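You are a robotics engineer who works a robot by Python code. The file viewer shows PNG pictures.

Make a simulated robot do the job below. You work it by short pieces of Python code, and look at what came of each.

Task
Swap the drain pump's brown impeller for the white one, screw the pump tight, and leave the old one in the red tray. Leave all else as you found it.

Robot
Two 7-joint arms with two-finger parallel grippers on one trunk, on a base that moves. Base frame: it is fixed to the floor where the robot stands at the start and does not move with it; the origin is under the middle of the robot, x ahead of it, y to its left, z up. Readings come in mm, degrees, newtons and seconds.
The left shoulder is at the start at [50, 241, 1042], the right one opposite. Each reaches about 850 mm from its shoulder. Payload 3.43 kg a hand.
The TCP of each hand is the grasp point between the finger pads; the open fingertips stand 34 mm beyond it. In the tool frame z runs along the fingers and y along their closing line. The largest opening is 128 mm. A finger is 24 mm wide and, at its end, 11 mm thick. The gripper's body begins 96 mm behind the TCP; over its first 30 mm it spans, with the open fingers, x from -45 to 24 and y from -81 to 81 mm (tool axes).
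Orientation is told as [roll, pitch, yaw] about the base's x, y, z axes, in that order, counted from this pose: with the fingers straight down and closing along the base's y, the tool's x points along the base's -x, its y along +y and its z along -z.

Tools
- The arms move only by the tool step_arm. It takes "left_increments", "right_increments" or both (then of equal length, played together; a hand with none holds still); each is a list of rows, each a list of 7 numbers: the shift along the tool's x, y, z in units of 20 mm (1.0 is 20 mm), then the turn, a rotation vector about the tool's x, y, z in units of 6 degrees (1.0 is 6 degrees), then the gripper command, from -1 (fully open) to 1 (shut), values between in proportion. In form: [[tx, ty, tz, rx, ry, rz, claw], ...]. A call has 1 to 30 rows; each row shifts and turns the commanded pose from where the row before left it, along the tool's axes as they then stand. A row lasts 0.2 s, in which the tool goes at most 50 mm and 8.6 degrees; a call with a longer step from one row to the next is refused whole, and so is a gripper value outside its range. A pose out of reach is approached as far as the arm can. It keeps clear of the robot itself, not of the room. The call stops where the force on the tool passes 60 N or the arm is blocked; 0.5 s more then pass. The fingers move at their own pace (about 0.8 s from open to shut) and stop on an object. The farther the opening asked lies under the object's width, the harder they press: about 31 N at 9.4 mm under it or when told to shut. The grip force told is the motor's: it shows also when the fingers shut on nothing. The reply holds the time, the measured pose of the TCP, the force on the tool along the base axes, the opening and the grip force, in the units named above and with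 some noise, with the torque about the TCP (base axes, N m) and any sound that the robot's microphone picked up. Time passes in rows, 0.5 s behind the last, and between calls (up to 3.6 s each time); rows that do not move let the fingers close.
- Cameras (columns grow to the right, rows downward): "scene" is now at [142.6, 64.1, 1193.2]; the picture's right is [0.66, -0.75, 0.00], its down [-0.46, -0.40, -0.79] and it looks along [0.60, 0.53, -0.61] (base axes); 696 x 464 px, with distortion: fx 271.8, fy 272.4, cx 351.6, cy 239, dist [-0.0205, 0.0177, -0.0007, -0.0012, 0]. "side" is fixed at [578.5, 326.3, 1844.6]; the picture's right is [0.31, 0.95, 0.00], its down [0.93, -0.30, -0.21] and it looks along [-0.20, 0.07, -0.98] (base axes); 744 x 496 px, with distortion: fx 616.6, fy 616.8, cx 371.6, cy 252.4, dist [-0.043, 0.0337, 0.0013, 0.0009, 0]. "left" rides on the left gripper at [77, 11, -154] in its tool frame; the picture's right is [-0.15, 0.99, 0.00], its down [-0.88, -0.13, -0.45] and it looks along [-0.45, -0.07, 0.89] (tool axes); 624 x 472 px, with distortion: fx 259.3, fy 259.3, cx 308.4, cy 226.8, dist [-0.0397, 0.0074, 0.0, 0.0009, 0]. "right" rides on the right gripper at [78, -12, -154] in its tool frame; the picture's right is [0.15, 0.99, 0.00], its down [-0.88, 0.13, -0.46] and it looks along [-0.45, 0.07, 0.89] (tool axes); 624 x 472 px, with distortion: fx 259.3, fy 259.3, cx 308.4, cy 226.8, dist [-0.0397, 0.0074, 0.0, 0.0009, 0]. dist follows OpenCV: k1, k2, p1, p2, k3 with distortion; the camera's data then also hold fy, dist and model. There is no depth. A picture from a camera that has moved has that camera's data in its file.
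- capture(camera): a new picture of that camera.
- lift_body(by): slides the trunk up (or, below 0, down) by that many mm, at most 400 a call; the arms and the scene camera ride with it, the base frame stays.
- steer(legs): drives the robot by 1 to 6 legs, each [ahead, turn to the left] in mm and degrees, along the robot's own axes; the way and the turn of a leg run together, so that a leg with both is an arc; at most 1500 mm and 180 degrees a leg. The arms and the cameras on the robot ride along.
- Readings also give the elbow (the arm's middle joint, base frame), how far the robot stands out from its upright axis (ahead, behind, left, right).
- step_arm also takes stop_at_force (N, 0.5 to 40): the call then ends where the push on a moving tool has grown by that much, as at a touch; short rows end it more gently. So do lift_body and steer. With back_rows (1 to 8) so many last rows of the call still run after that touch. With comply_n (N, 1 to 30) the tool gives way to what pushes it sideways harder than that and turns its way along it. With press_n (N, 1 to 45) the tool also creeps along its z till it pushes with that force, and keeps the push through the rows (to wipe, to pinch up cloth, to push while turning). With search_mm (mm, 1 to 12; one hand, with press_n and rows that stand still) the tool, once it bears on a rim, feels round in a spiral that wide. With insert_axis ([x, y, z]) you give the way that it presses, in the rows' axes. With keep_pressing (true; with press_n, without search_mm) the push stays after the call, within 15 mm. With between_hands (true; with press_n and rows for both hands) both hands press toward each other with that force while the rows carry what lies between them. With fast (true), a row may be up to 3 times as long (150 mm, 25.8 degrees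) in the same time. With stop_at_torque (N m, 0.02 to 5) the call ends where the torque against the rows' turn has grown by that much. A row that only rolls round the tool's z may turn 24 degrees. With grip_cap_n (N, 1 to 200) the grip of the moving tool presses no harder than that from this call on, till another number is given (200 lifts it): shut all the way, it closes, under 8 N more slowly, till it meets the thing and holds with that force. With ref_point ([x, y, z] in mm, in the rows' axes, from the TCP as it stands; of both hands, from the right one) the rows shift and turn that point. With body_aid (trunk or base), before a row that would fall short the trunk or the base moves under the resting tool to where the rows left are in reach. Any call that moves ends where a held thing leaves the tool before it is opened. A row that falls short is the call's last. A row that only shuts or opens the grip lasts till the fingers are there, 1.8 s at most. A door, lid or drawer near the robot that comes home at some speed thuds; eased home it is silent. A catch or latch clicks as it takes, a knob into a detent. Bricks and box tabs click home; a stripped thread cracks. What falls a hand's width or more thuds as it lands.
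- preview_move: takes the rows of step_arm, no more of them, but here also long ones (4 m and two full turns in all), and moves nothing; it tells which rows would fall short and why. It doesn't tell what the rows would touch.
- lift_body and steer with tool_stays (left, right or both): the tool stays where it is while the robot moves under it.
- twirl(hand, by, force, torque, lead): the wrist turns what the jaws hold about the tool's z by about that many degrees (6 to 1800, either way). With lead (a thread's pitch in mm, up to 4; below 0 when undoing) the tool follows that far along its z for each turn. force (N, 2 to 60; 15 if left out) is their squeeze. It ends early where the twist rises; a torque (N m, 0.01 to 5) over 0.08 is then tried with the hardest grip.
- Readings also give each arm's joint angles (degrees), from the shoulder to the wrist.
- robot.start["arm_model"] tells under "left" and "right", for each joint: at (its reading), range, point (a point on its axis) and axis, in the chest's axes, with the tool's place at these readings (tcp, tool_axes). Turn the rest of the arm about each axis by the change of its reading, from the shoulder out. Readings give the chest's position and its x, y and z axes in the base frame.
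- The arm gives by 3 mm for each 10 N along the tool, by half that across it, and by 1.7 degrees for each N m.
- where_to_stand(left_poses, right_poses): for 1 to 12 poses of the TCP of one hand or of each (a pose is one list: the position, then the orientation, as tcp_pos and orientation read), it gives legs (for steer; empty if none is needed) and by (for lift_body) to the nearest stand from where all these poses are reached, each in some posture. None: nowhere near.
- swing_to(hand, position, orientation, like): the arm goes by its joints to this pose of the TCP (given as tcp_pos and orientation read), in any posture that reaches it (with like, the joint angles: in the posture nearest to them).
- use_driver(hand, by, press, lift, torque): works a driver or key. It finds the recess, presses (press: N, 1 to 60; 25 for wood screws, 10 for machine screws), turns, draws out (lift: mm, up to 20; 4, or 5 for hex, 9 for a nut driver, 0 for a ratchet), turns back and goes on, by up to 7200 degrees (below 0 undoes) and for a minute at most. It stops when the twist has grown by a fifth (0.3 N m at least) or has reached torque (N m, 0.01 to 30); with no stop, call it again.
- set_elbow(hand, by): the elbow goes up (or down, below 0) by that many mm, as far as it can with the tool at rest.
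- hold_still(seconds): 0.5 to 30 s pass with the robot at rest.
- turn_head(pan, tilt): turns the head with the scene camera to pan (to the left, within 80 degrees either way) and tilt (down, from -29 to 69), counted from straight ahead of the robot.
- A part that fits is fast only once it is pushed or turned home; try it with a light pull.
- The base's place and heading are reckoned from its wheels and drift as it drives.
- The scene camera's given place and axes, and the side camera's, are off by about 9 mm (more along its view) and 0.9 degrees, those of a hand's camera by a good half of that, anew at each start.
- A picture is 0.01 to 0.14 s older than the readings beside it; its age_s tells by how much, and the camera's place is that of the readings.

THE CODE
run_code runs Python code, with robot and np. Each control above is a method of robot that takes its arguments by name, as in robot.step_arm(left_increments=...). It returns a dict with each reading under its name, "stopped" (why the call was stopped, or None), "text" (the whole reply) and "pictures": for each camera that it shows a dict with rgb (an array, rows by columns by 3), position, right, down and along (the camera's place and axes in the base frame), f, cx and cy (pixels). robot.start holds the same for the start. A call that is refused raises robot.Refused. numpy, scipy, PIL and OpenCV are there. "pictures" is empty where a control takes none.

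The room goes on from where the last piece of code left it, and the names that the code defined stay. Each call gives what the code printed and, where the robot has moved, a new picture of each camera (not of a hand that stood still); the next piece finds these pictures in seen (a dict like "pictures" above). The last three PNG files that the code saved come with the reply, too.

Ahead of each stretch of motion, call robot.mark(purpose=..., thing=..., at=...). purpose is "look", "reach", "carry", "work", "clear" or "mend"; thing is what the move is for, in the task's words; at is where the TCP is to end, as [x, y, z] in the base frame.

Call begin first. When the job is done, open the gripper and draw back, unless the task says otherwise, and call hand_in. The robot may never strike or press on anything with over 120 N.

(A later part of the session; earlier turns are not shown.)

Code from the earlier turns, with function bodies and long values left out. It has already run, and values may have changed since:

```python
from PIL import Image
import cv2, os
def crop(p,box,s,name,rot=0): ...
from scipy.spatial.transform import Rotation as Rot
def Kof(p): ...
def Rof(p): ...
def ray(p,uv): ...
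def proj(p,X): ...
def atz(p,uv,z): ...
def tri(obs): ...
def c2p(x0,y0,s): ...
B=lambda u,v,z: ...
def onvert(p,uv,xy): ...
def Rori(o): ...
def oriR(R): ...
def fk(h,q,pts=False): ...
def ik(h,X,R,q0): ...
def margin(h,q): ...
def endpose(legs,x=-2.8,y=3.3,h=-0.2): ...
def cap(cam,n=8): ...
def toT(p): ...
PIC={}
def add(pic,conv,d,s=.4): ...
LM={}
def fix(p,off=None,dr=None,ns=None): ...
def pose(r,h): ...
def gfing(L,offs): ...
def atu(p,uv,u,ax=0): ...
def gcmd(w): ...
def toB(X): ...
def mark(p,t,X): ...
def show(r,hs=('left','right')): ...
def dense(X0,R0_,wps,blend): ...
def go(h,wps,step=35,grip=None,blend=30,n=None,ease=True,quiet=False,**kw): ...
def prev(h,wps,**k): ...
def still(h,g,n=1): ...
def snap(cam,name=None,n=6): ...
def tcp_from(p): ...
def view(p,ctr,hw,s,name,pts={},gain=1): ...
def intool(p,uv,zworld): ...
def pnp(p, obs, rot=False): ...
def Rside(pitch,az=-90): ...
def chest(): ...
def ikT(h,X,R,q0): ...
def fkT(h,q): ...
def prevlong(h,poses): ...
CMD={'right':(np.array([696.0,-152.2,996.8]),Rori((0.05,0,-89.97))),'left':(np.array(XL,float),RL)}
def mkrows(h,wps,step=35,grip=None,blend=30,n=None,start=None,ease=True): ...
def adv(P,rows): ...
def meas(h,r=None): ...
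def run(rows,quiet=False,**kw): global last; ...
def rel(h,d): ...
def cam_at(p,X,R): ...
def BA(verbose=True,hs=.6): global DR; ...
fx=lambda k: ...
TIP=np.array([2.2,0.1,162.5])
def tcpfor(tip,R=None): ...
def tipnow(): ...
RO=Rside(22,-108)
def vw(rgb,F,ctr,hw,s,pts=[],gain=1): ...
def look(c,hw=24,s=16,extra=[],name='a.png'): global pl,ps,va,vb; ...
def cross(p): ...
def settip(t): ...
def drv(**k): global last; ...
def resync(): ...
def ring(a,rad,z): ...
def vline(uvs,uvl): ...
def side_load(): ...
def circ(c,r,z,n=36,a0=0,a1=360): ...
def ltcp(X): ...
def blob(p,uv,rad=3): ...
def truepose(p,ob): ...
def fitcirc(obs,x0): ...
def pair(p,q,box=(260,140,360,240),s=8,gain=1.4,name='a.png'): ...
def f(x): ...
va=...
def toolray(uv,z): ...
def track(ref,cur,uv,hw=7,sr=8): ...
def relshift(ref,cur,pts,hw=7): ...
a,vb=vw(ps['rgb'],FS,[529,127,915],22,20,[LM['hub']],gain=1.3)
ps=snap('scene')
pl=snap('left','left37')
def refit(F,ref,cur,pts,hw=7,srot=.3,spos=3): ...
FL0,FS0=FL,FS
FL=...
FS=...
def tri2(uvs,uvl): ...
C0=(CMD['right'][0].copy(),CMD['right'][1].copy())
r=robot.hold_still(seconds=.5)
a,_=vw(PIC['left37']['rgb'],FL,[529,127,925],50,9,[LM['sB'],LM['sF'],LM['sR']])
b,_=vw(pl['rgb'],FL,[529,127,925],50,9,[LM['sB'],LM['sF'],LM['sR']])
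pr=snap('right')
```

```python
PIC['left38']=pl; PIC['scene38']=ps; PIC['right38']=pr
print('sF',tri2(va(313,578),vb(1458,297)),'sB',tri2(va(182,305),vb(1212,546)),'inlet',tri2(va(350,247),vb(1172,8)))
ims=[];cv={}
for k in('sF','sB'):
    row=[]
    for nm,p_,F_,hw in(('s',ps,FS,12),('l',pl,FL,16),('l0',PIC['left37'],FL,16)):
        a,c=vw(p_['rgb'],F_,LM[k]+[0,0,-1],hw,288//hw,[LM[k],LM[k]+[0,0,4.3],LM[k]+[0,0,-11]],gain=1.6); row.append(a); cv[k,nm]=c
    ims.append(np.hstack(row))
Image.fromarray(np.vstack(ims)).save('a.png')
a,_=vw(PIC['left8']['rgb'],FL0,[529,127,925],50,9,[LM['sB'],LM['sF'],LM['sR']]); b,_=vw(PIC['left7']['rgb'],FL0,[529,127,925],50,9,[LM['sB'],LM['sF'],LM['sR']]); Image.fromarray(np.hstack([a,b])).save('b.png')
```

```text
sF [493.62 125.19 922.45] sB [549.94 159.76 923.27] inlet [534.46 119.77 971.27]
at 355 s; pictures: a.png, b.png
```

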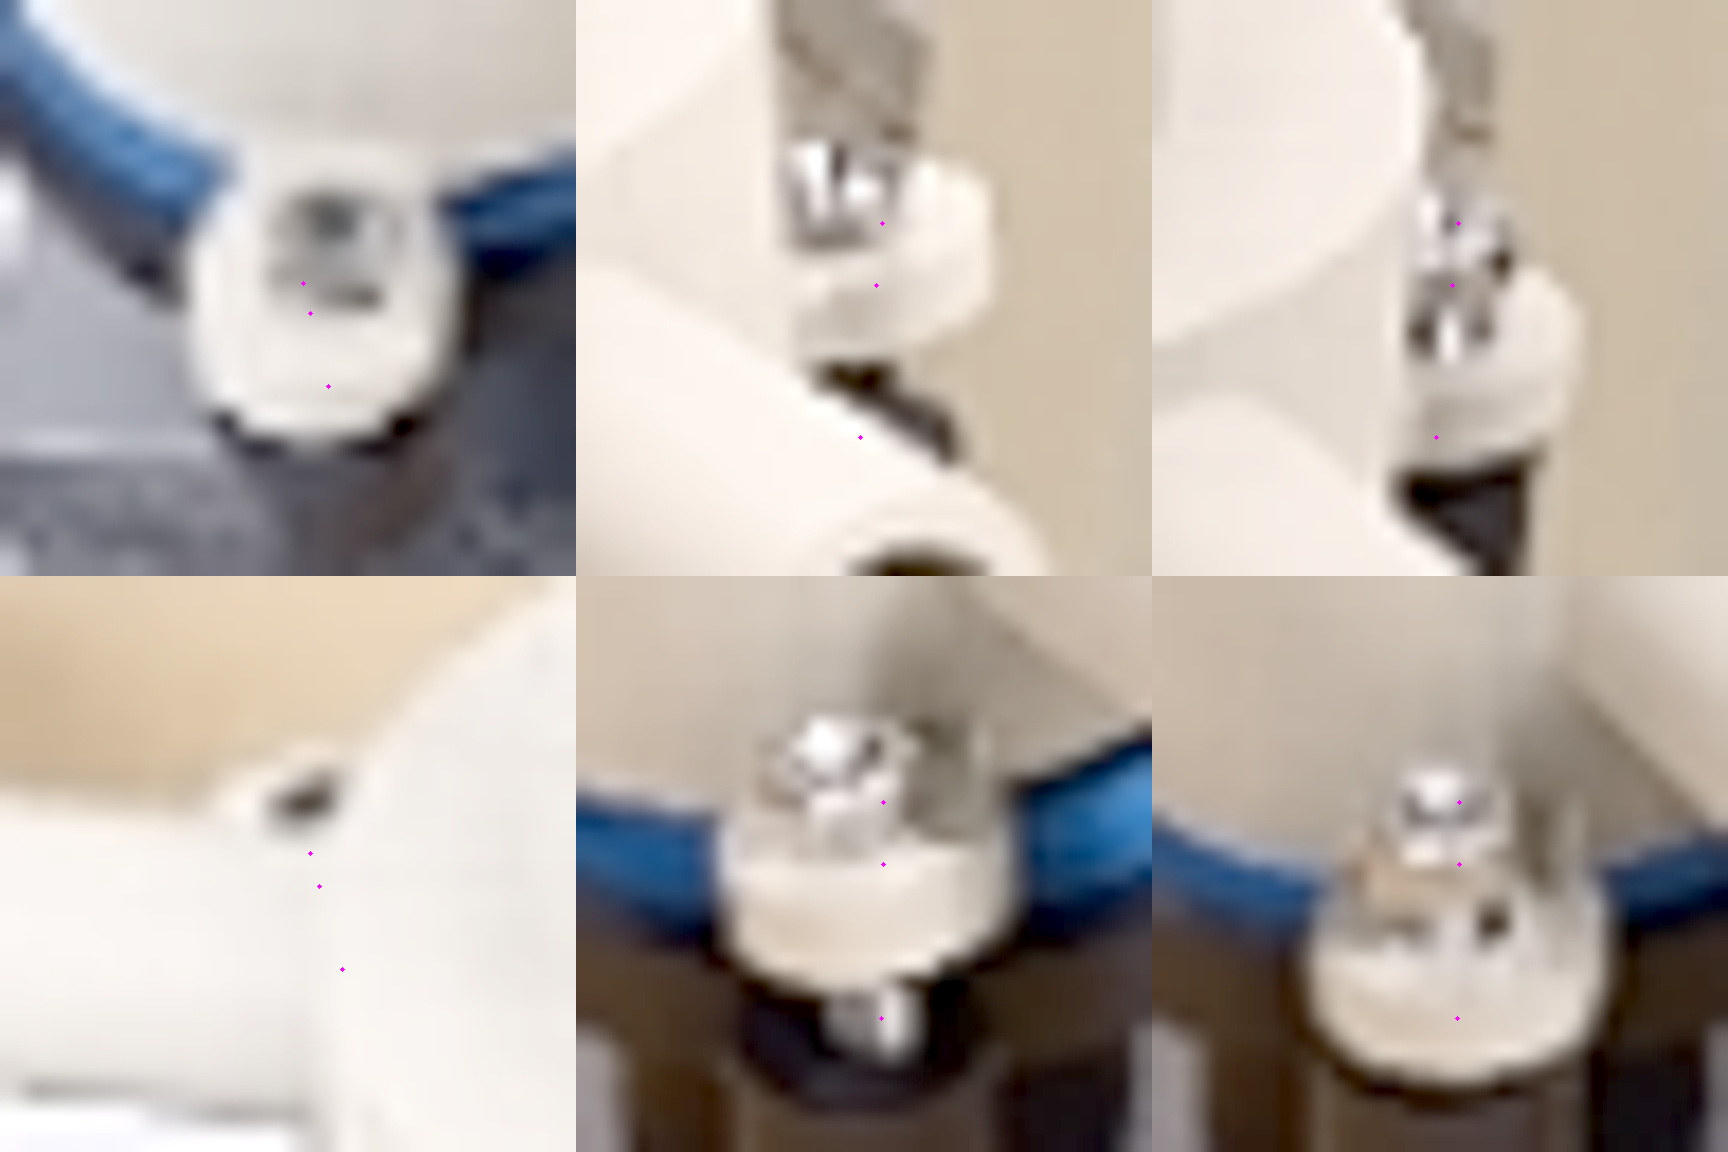

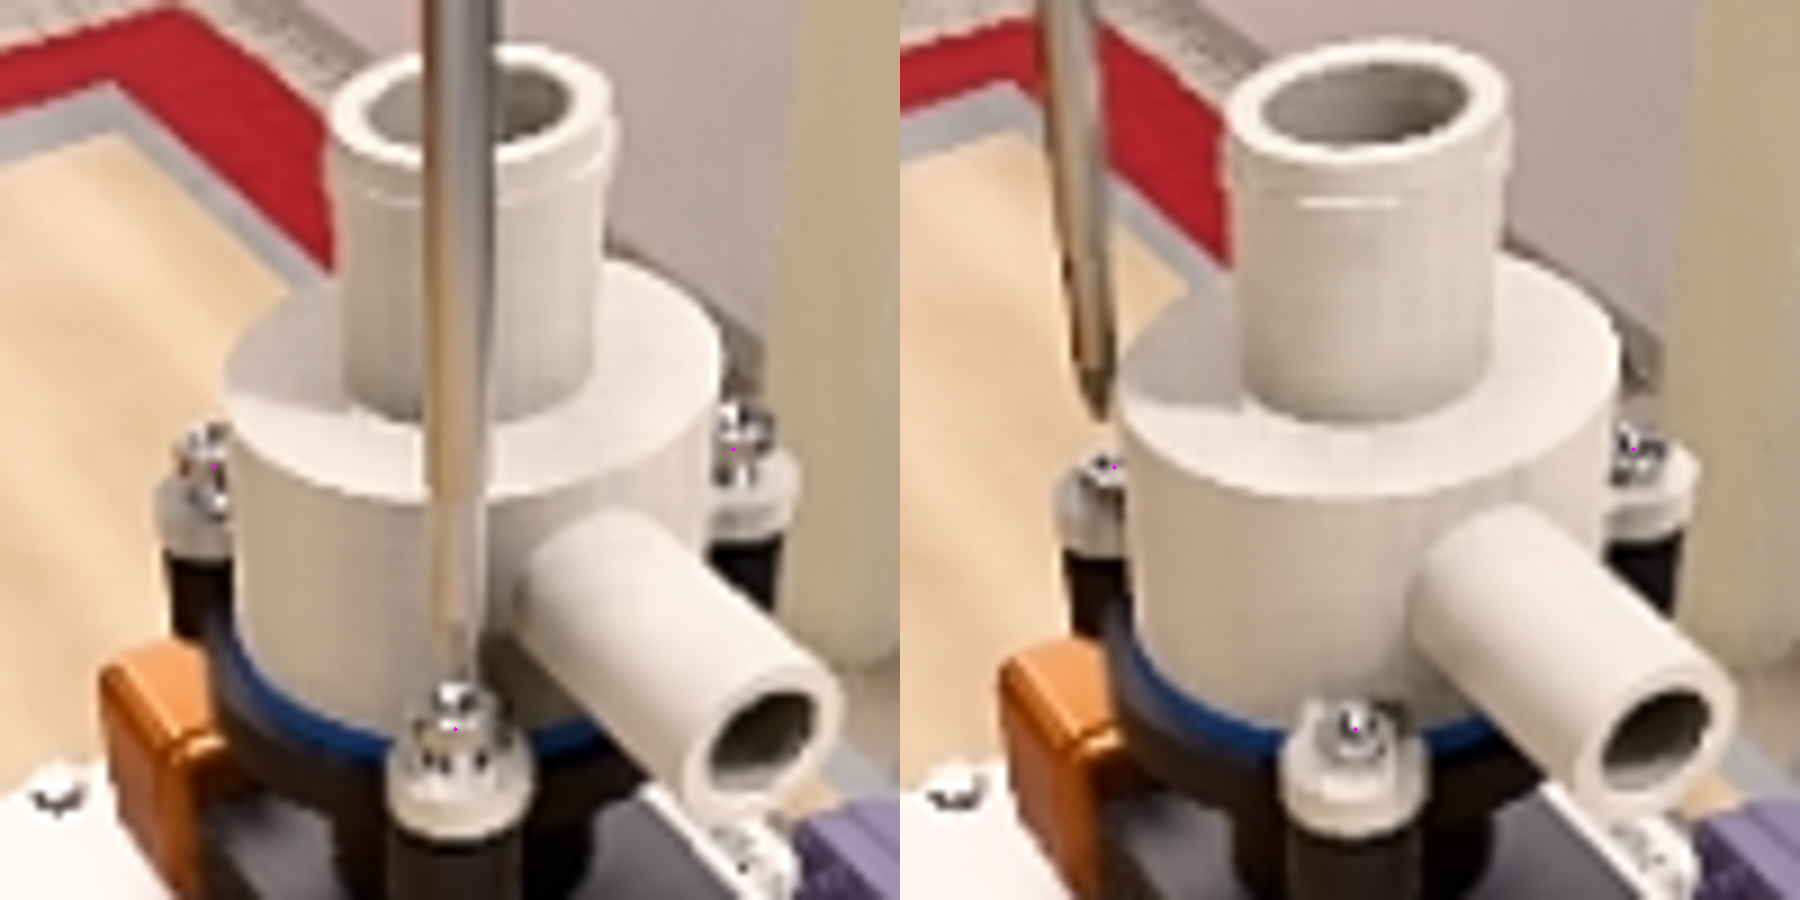

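```python
CMD['right']=(np.array([C0[0][0],C0[0][1],1068.6]),C0[1])
tip0=CMD['right'][0]+CMD['right'][1]@TIP
Rz=lambda a:Rot.from_euler('z',a,degrees=True).as_matrix()
RM=Rz(72)@C0[1]
tf=lambda tip,R:np.array(tip)-R@TIP
out=np.array([.5,-.87,0])
W=[(tf(tip0+[0,0,11],C0[1]),C0[1]),(tf(tip0+[0,0,11]+out,Rz(36)@C0[1]),Rz(36)@C0[1]),(tf(tip0+[0,0,11]+.5*out,RM),RM)]
rows=mkrows('right',W[:1],n=2,ease=False)
rows+=mkrows('right',W[1:],n=9,ease=False,start=W[0],blend=2)
print(np.round(rows,2)); print(robot.preview_move(right_increments=rows)['text'])
mark('mend','right screw of the pump: back it off so the housing lies flat',W[-1][0])
r=run({'right':rows}); print(side_load())
look(LM['sR']+[0,0,8],24,16)
m=(np.array(LM['sR']+[0,0,8])*2+tipnow())/3
a,_=vw(PIC['scene38']['rgb'],FS,m,24,16,[LM['sR']+[0,0,8]]); b,_=vw(PIC['left38']['rgb'],FL,m,24,16,[LM['sR']+[0,0,8]]); Image.fromarray(np.hstack([a,b])).save('b.png')
```

```text
[[-0.   -0.   -0.27 -0.   -0.    0.    1.  ]
 [-0.   -0.   -0.27  0.    0.    0.    1.  ]
 [-0.01  0.01  0.   -0.01 -0.   -1.33  1.  ]
 [-0.01  0.01  0.   -0.01 -0.   -1.33  1.  ]
 [-0.01  0.01  0.   -0.01 -0.   -1.33  1.  ]
 [-0.01  0.01  0.   -0.01 -0.   -1.33  1.  ]
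 [-0.    0.01 -0.   -0.01 -0.   -1.33  1.  ]
 [ 0.01  0.01 -0.   -0.01 -0.   -1.33  1.  ]
 [ 0.01  0.01 -0.   -0.01 -0.   -1.33  1.  ]
 [ 0.01  0.01 -0.   -0.01 -0.   -1.33  1.  ]
 [ 0.    0.01 -0.   -0.01 -0.   -1.33  1.  ]]
every row is in reach
right cmd [ 547.1   94.5 1079.6] meas-cmd [ 0.5  0.5 -1.4] [ 0.17 -0.47 -0.13]
t 357.3 stopped: None
right [ 548.    95.8 1078.4] [  0.2  -0.7 -18.1] F [ 0.5 -0.7 -2.7] M [0.01 0.   0.03] w 42.0 30.8 q [107.   8. -85.  92. -74.  97. -75.]
   right joints allow a turn about the tool's z of : [290.0, -100.0]
   stops so far : 1
[-0.03  0.08]
at 357 s; pictures: scene, right, side, a.png, b.png
```

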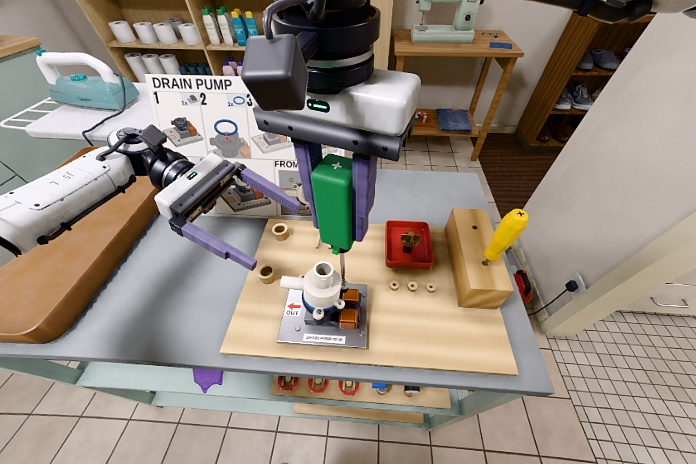

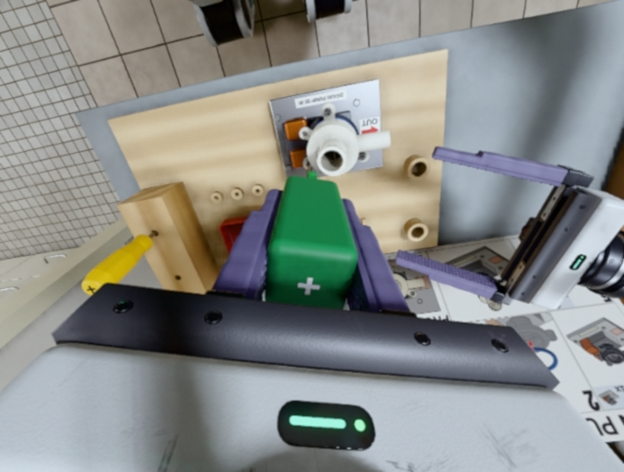

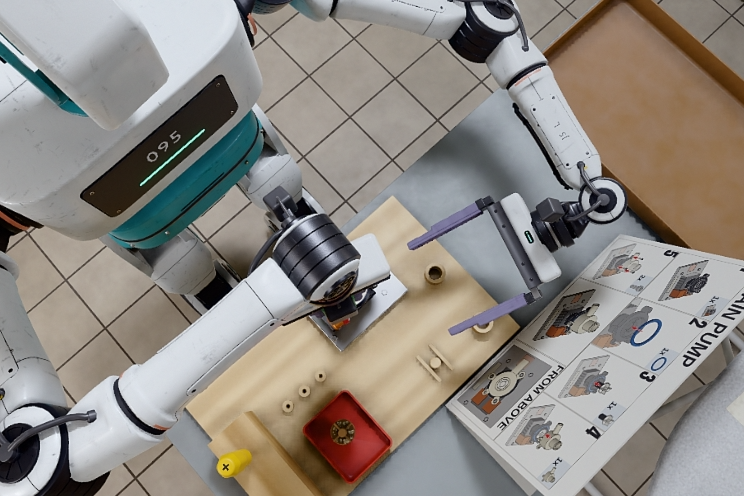

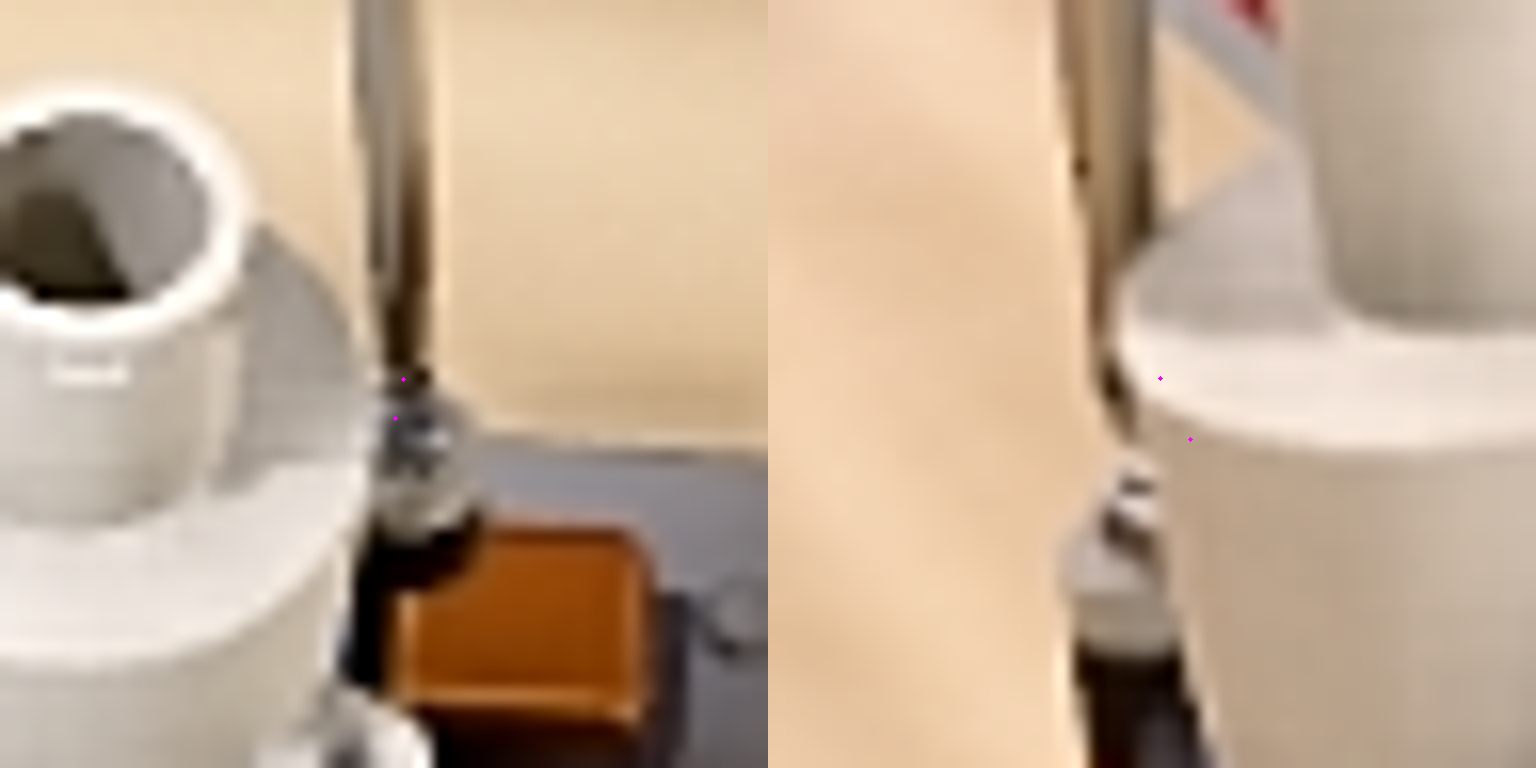

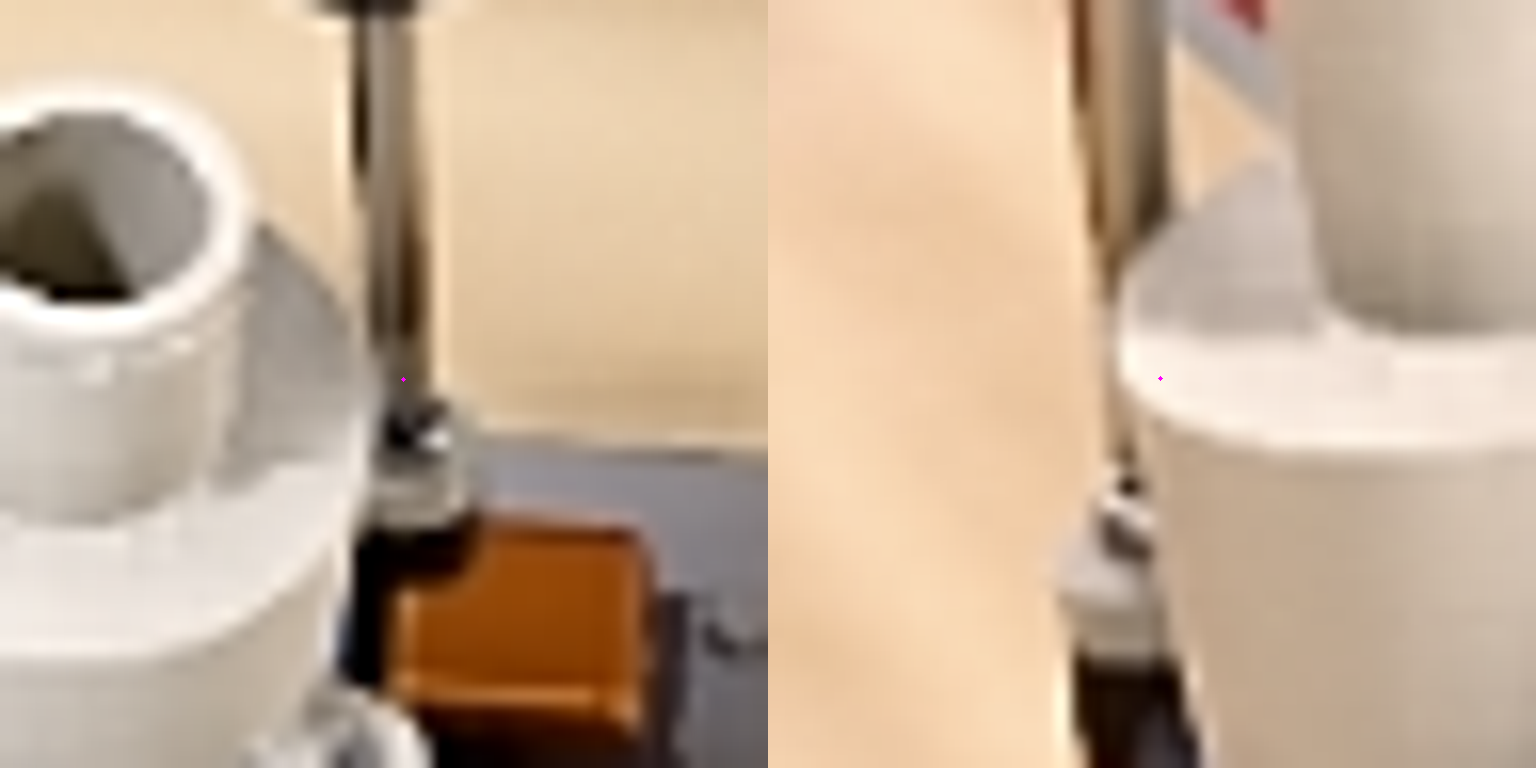

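```python
PIC['left39']=pl; PIC['scene39']=ps
Xr,Rr_=meas('right'); ex=Rz(72)@np.array([0,1,0.]); print(Xr,ex)
pts=[Xr+ex*d+[0,0,-69.5] for d in(-30,-20,0,20,30)]
im=np.array(Image.fromarray(pl['rgb']).crop((270,0,380,70)).resize((1100,700),Image.BICUBIC))
for X in pts:
    uv=proj(FL,X); cv2.circle(im,(int((uv[0]-270+.5)*10),int((uv[1]+.5)*10)),3,(255,0,255),-1)
a,ca=vw(ps['rgb'],FS,pts[2],35,10,pts)
Image.fromarray(np.hstack([im,a])).save('a.png')
Image.fromarray(PIC['left6']['rgb']).resize((1248,944),Image.LANCZOS).save('b.png')
```

```text
[ 547.55   94.97 1078.2 ] [-0.95  0.31  0.  ]
at 357 s; pictures: a.png, b.png
```

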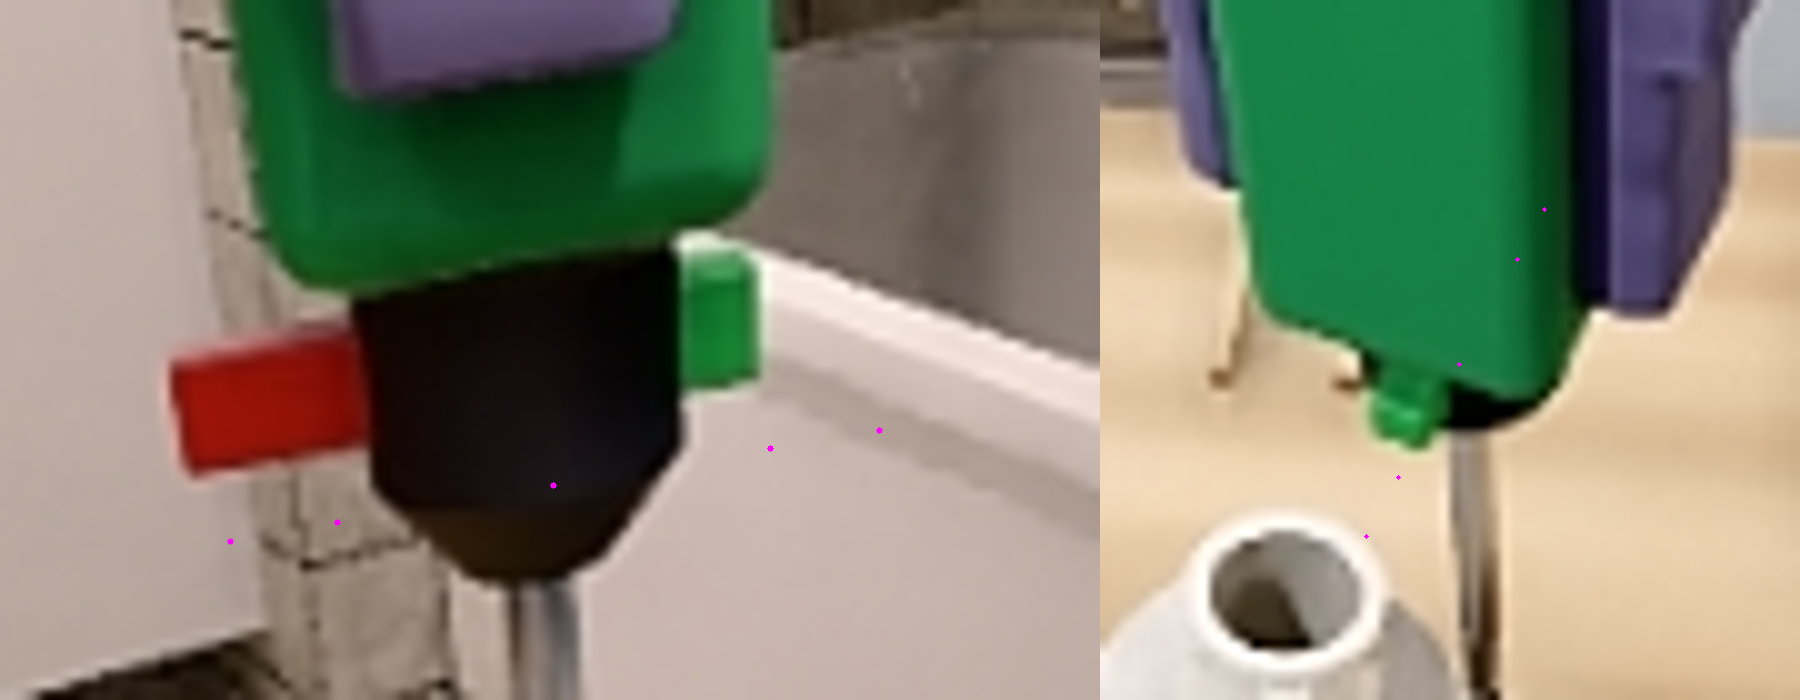

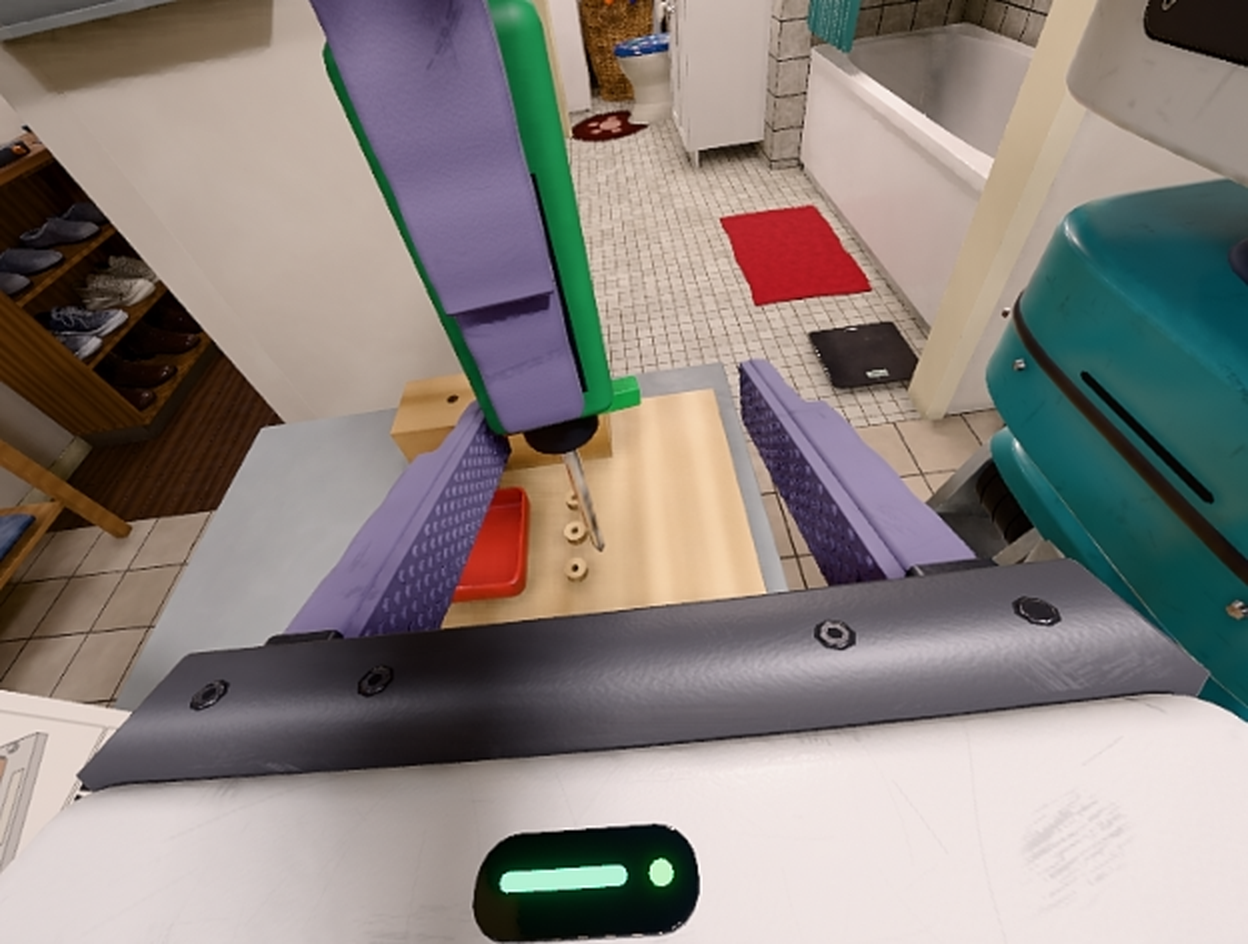

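```python
ey=np.array([np.cos(np.radians(72)),np.sin(np.radians(72)),0])
PB=lambda d,off,z:np.array([547.0,95.0,0])+d*ey+off*ex+[0,0,z]-np.array([1.2,.7,.5])
L=mkrows('left',[(PB(105,-9,1018),RO),(PB(25.5,-6,1020.5),RO)],step=26,grip=gcmd(80),blend=35)
Rr=mkrows('right',[(rel('right',(-.6,.1,-1.5)),None),(rel('right',(-.6,.1,-5.3)),None)],n=3,blend=.5,ease=False)
Rr=Rr+still('right',1.,len(L)-len(Rr))
print(robot.preview_move(left_increments=L,right_increments=Rr)['text'])
mark('mend',"driver's direction bar",PB(25.5,-6,1020.5))
r=run({'left':L,'right':Rr}); print(side_load())
pl=snap('left'); ps=snap('scene')
view(pl,(308,220),(110,90),6,'a.png'); view(ps,(330,255),(80,70),8,'b.png')
```

```text
every row is in reach
left cmd [ 559.4  116.7 1020. ] meas-cmd [0.4 0.6 0.6] [-0.19 -0.13  0.17]
right cmd [ 546.5   94.6 1074.3] meas-cmd [-0.   0.1  0.6] [ 0.23 -0.49 -0.33]
t 359.5 stopped: None
left [ 559.   117.6 1020.7] [-0.5 68.2 71.7] F [-0.1 -0.3  0.3] M [ 0.02  0.04 -0.01] w 80.0 0.1 q [ 60.  46. -61.  97. -47.  70. -72.]
right [ 546.4   95.  1075.3] [  0.3  -0.8 -18.3] F [ 0.5  0.6 -3.1] M [ 0.06 -0.03 -0.01] w 42.0 30.6 q [107.   8. -85.  92. -74.  97. -75.]
   left joints allow a turn about the tool's z of : [110.0, -290.0]
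   right joints allow a turn about the tool's z of : [290.0, -100.0]
   stops so far : 1
[0.18 0.39]
a.png c2p (198, 130, 6)
b.png c2p (250, 185, 8)
at 360 s; pictures: scene, right, left, side, a.png, b.png
```

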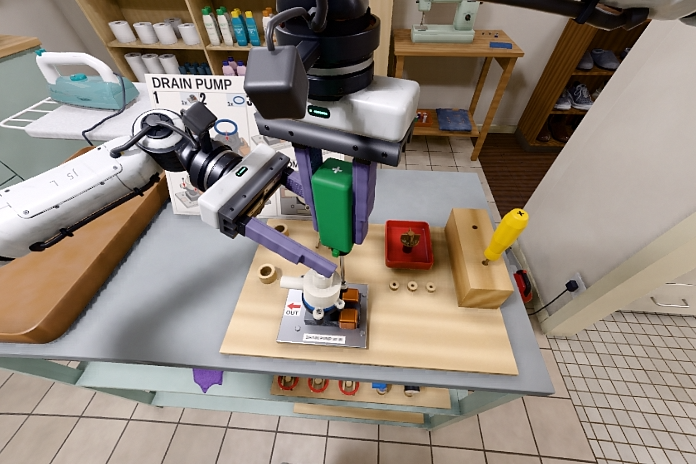

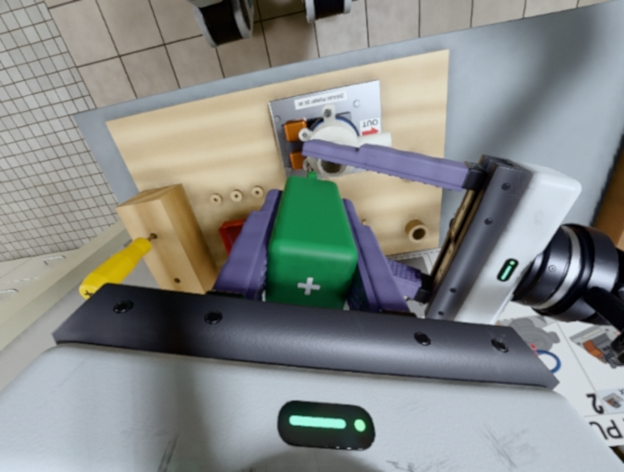

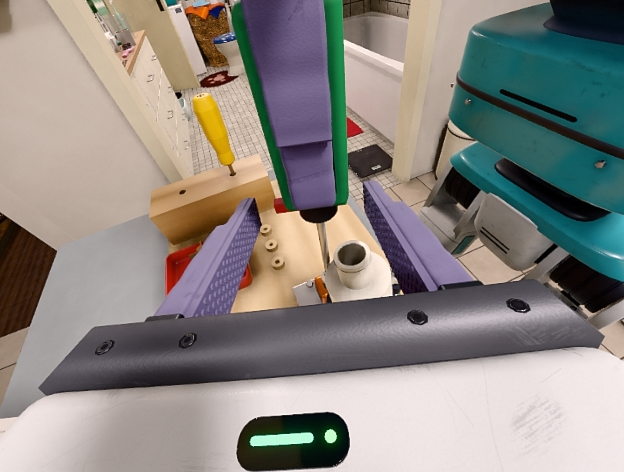

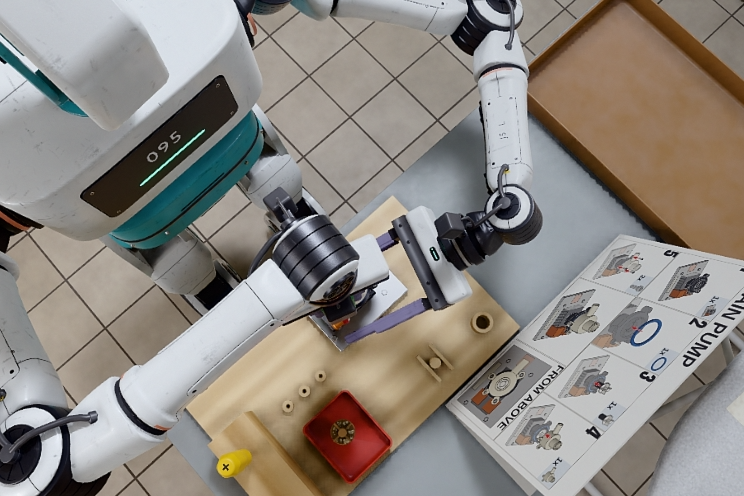

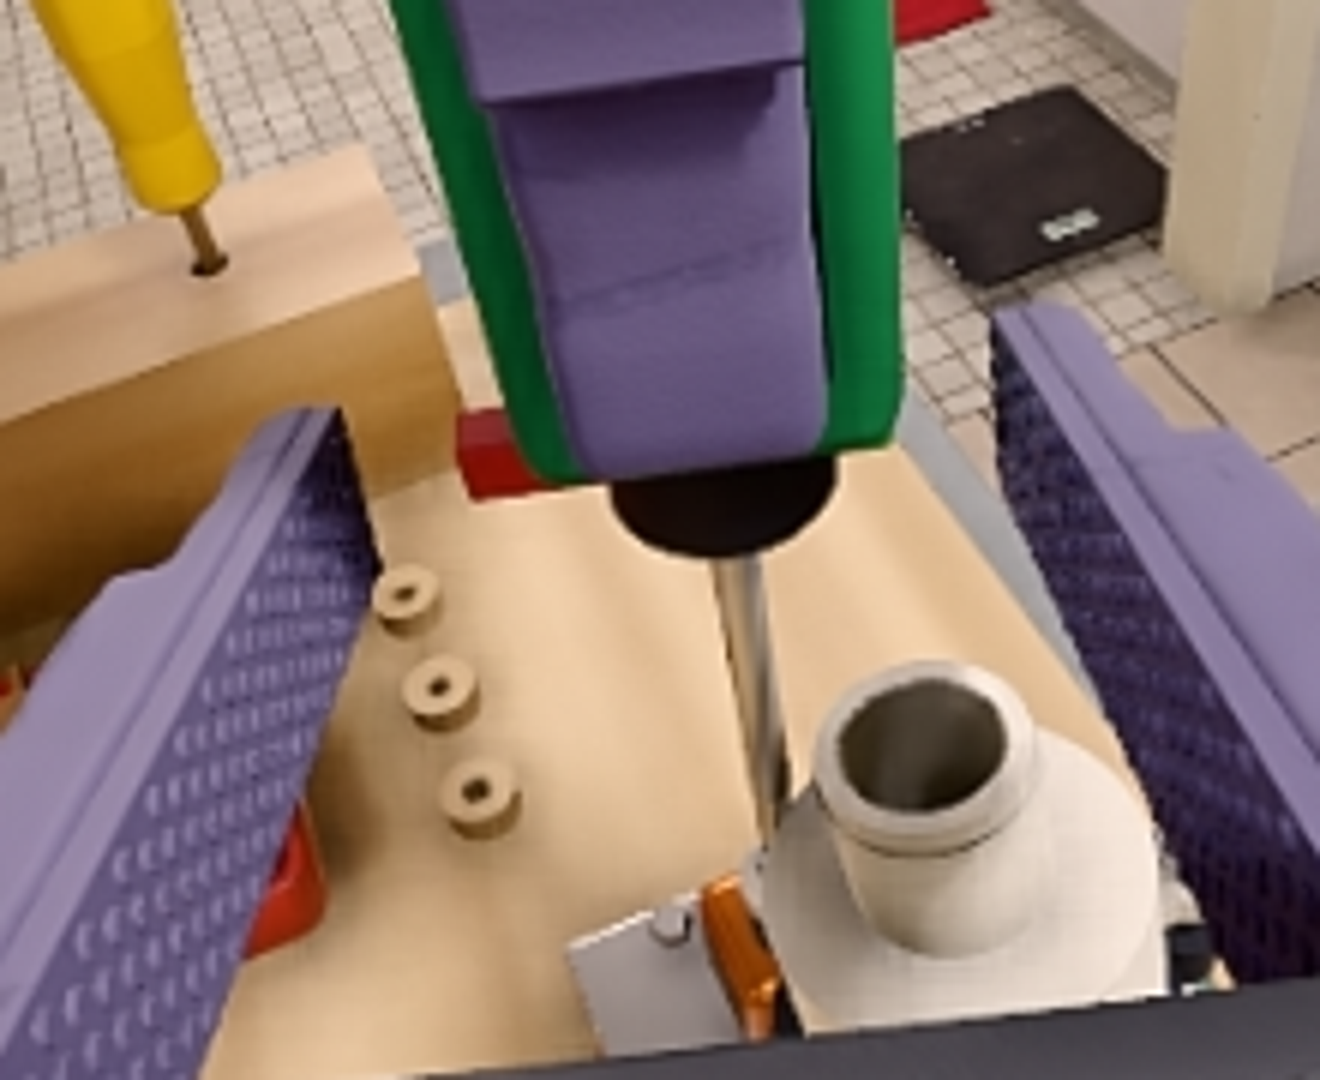

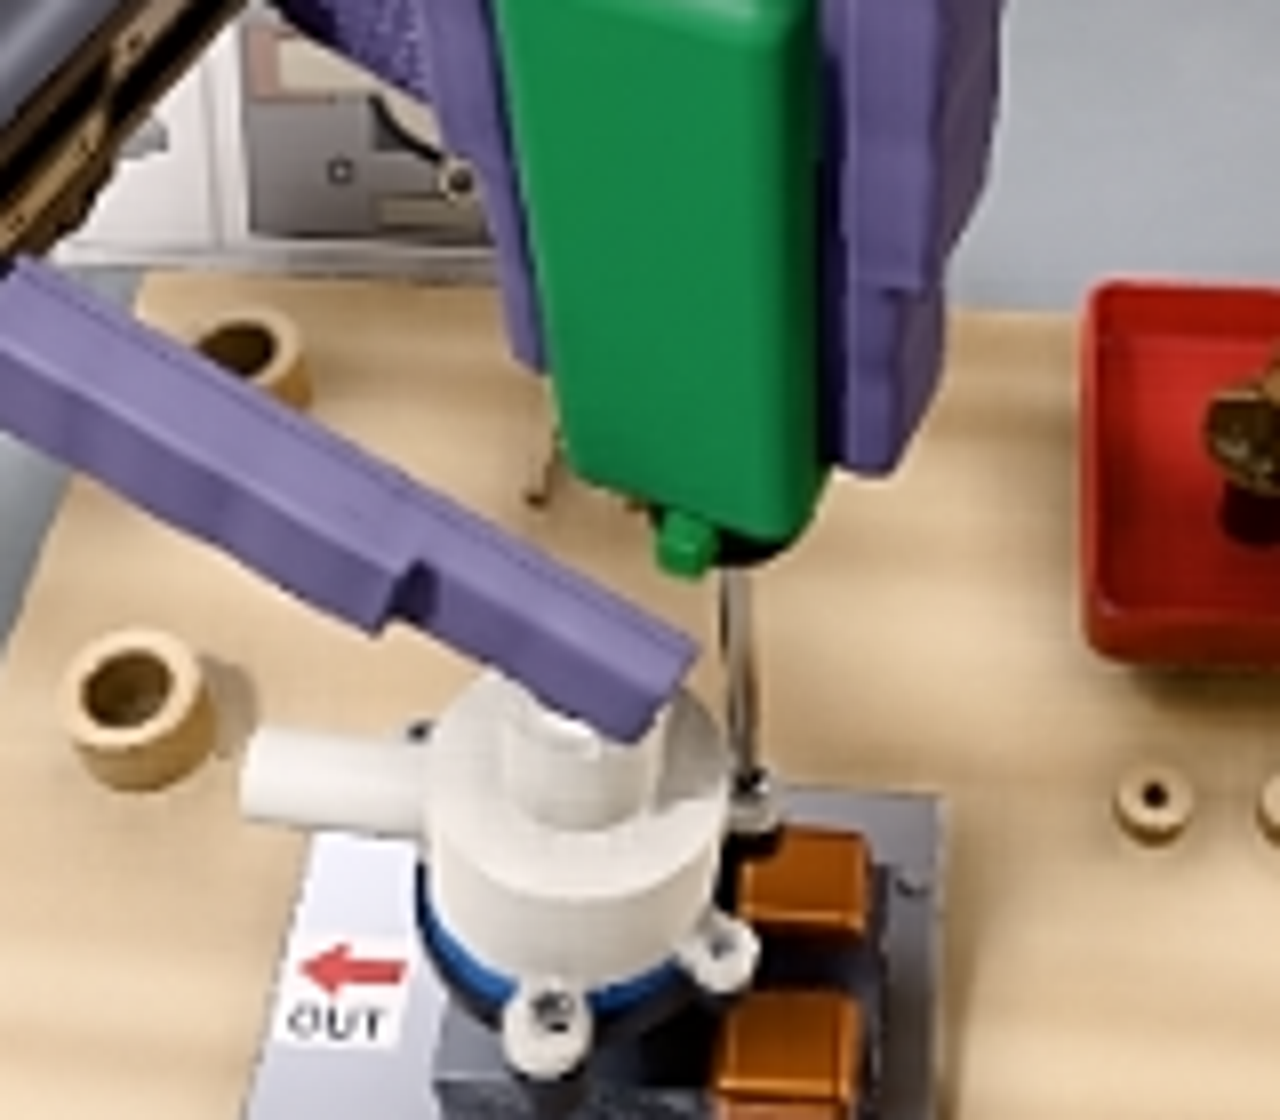

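```python
T=rel('left',21*ex)
L=mkrows('left',[(T,None)],n=5)
Rr=mkrows('right',[(rel('right',(0,0,-2.3)),None)],n=1)+still('right',1.,4)
mark('mend',"driver's direction bar",T)
r=run({'left':L,'right':Rr}); print(side_load())
pl=snap('left'); ps=snap('scene'); print(cross(snap('right')))
view(pl,(308,220),(110,90),5,'a.png'); view(ps,(330,275),(50,50),10,'b.png')
```

```text
left cmd [ 539.4  123.2 1020. ] meas-cmd [0.7 1.3 1.3] [-0.28 -0.13  0.15]
right cmd [ 546.5   94.6 1072. ] meas-cmd [0.3 0.5 3.2] [ 0.1  -0.54 -0.32]
t 360.8 stopped: None
left [ 539.4  124.3 1021.7] [-0.6 68.3 71.5] F [-0.3  0.6  1. ] M [-0.01 -0.    0.02] w 80.0 0.0 q [ 58.  50. -60. 102. -46.  69. -72.]
right [ 546.2   95.3 1075.2] [  0.2  -0.9 -18.3] F [-0.3 -0.2  4.6] M [-0.05  0.02 -0.01] w 42.0 30.9 q [107.   8. -85.  92. -74.  97. -74.]
   left joints allow a turn about the tool's z of : [110.0, -290.0]
   right joints allow a turn about the tool's z of : [290.0, -100.0]
   heard : click, click
   stops so far : 1
[-0.15 -0.34]
[308.55 284.01 159.61 312.76 176.28]
a.png c2p (198, 130, 5)
b.png c2p (280, 225, 10)
at 361 s; pictures: scene, left, side, a.png, b.png
```

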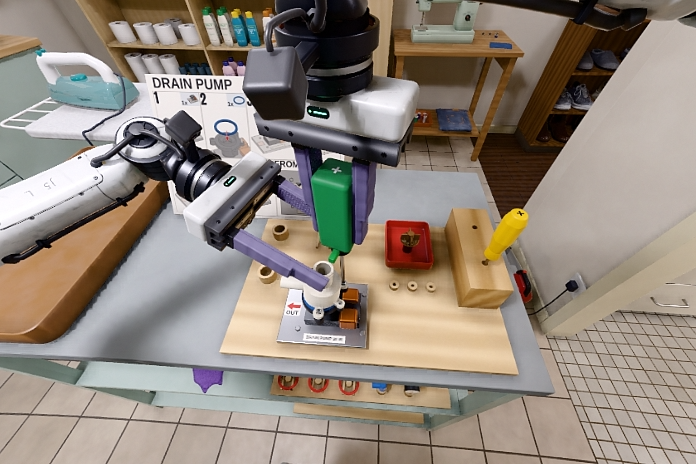

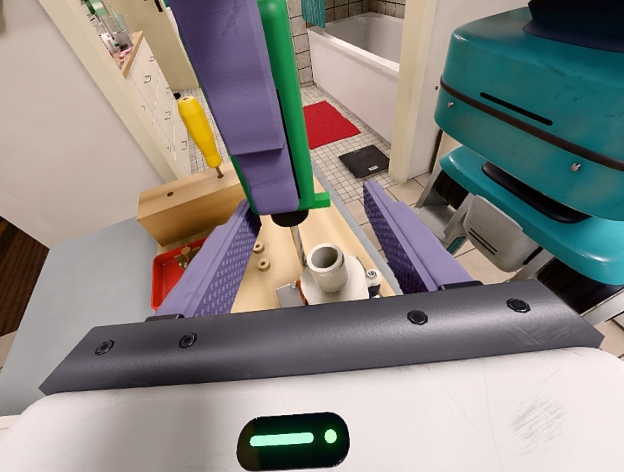

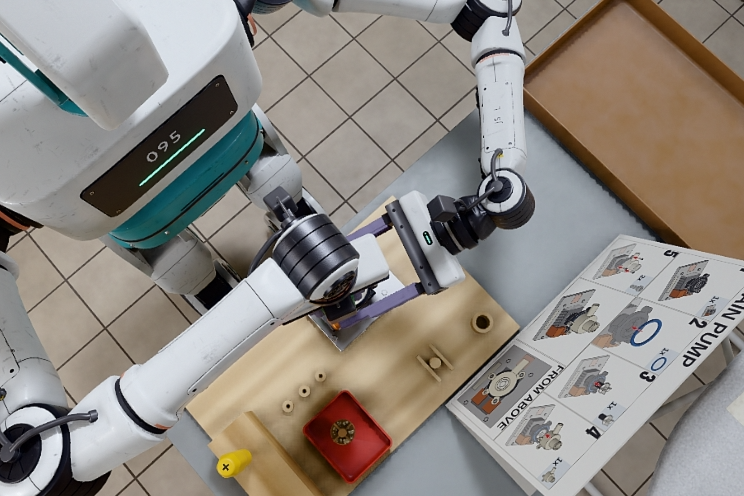

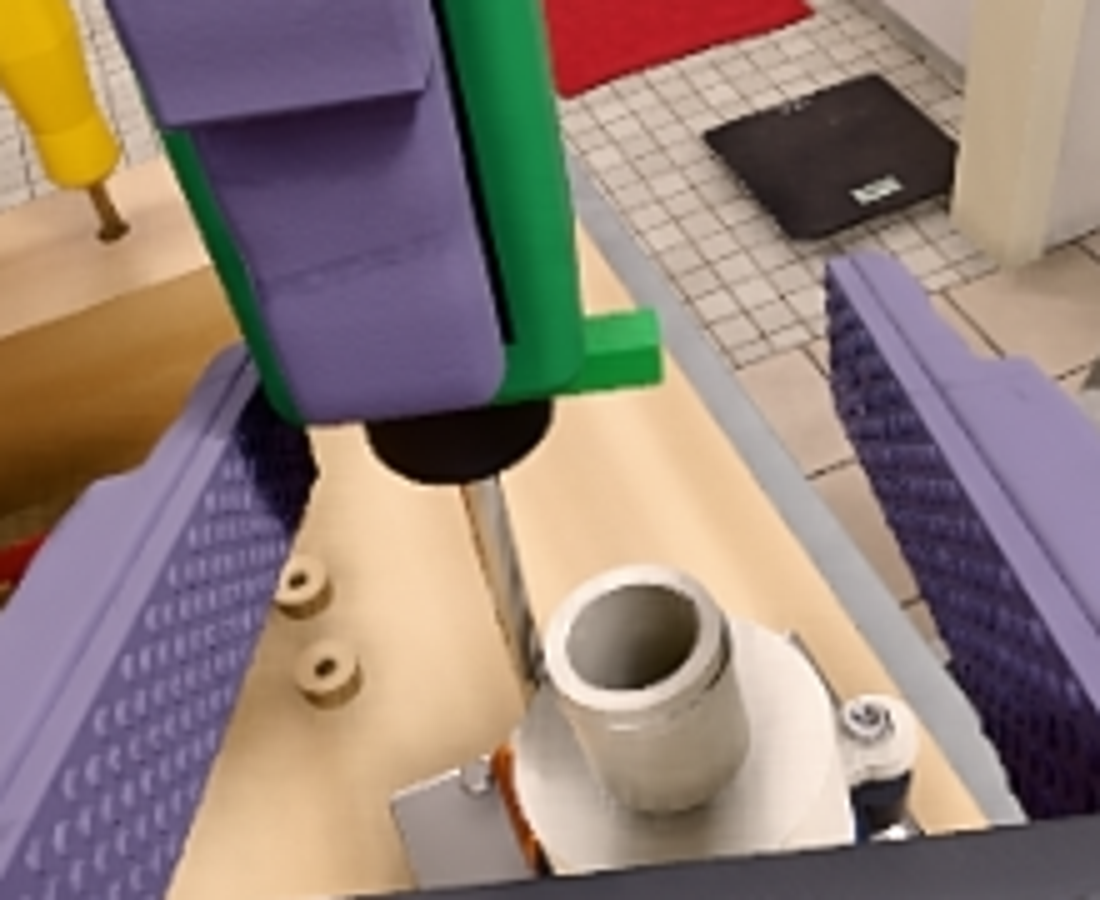

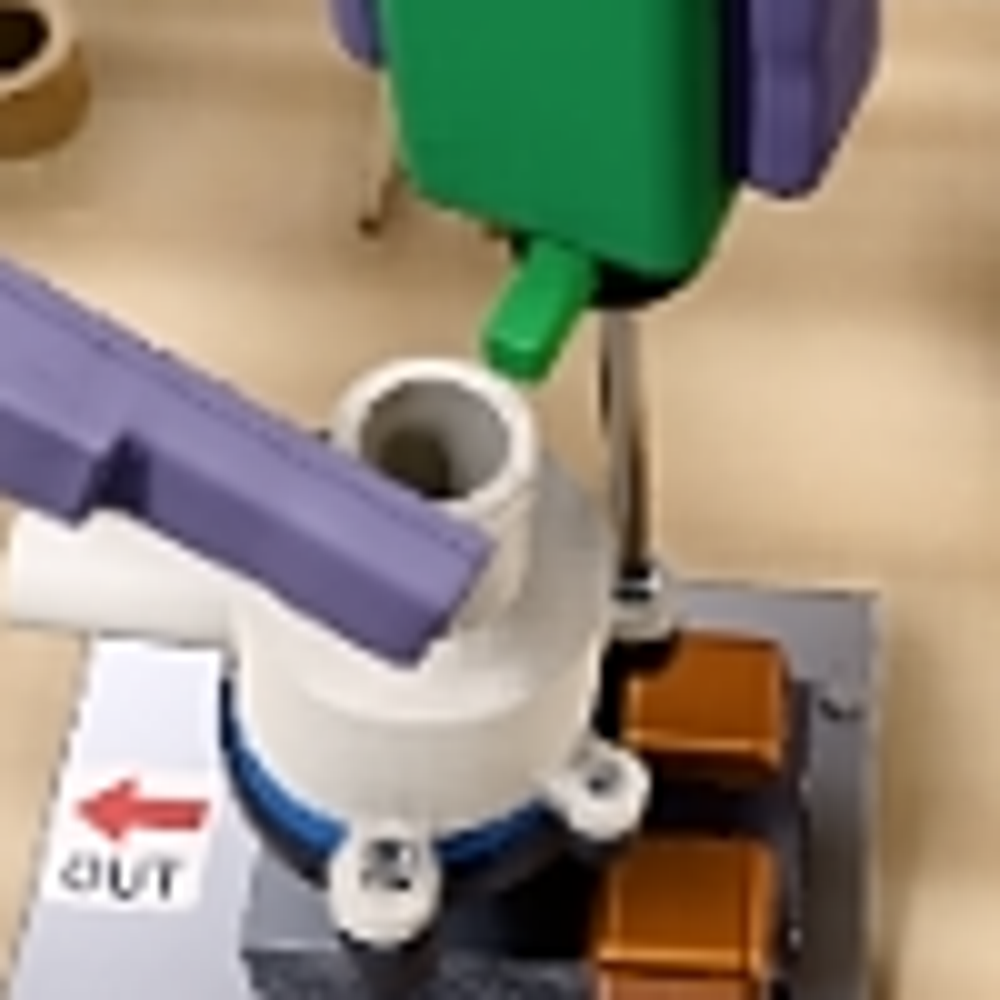

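```python
def zrows(ds,g=1.): return [[0,0,d/20,0,0,0,g] for d in ds]
Rr=zrows([5,0,0,0,-7])
L=mkrows('left',[(rel('left',-11*ex),None)],n=5)
mark('mend','right screw of the pump: back it off',rel('right',(0,0,2)))
r=run({'left':L,'right':Rr}); print(side_load())
def inlet_now():
    global ps,pl
    ps=snap('scene'); pl=snap('left')
    a,_=vw(ps['rgb'],FS,[529,127,920],40,10,[LM['sF']+[0,0,4.3],LM['sR'],LM['inlet'],LM['pin']]); b,_=vw(PIC['scene8']['rgb'],FS0,[529,127,920],40,10,[LM['sF']+[0,0,4.3],LM['sR'],LM['inlet'],LM['pin']]); Image.fromarray(np.hstack([a,b])).save('b.png')
    view(pl,[529,127,930],(70,50),8,'a.png')
inlet_now()
```

```text
left cmd [ 549.9  119.8 1020. ] meas-cmd [1.  0.7 0.7] [-0.25 -0.04  0.08]
right cmd [ 546.5   94.6 1074. ] meas-cmd [0.1 0.3 0.7] [ 0.16 -0.46 -0.36]
t 362.2 stopped: None
left [ 550.6  120.9 1020.7] [-0.4 68.3 71.6] F [ 0.5  1.2 -0.3] M [ 0.    0.   -0.01] w 80.0 0.1 q [ 59.  48. -61. 100. -46.  70. -72.]
right [ 546.5   95.  1075.2] [  0.2  -0.8 -18.4] F [-0.2  0.4  0.4] M [ 0.08 -0.    0.01] w 42.0 30.9 q [107.   8. -85.  92. -74.  96. -75.]
   left joints allow a turn about the tool's z of : [110.0, -290.0]
   right joints allow a turn about the tool's z of : [290.0, -100.0]
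   stops so far : 1
[0.01 0.47]
a.png c2p (278, 235, 8)
at 362 s; pictures: scene, left, side, b.png, a.png
```

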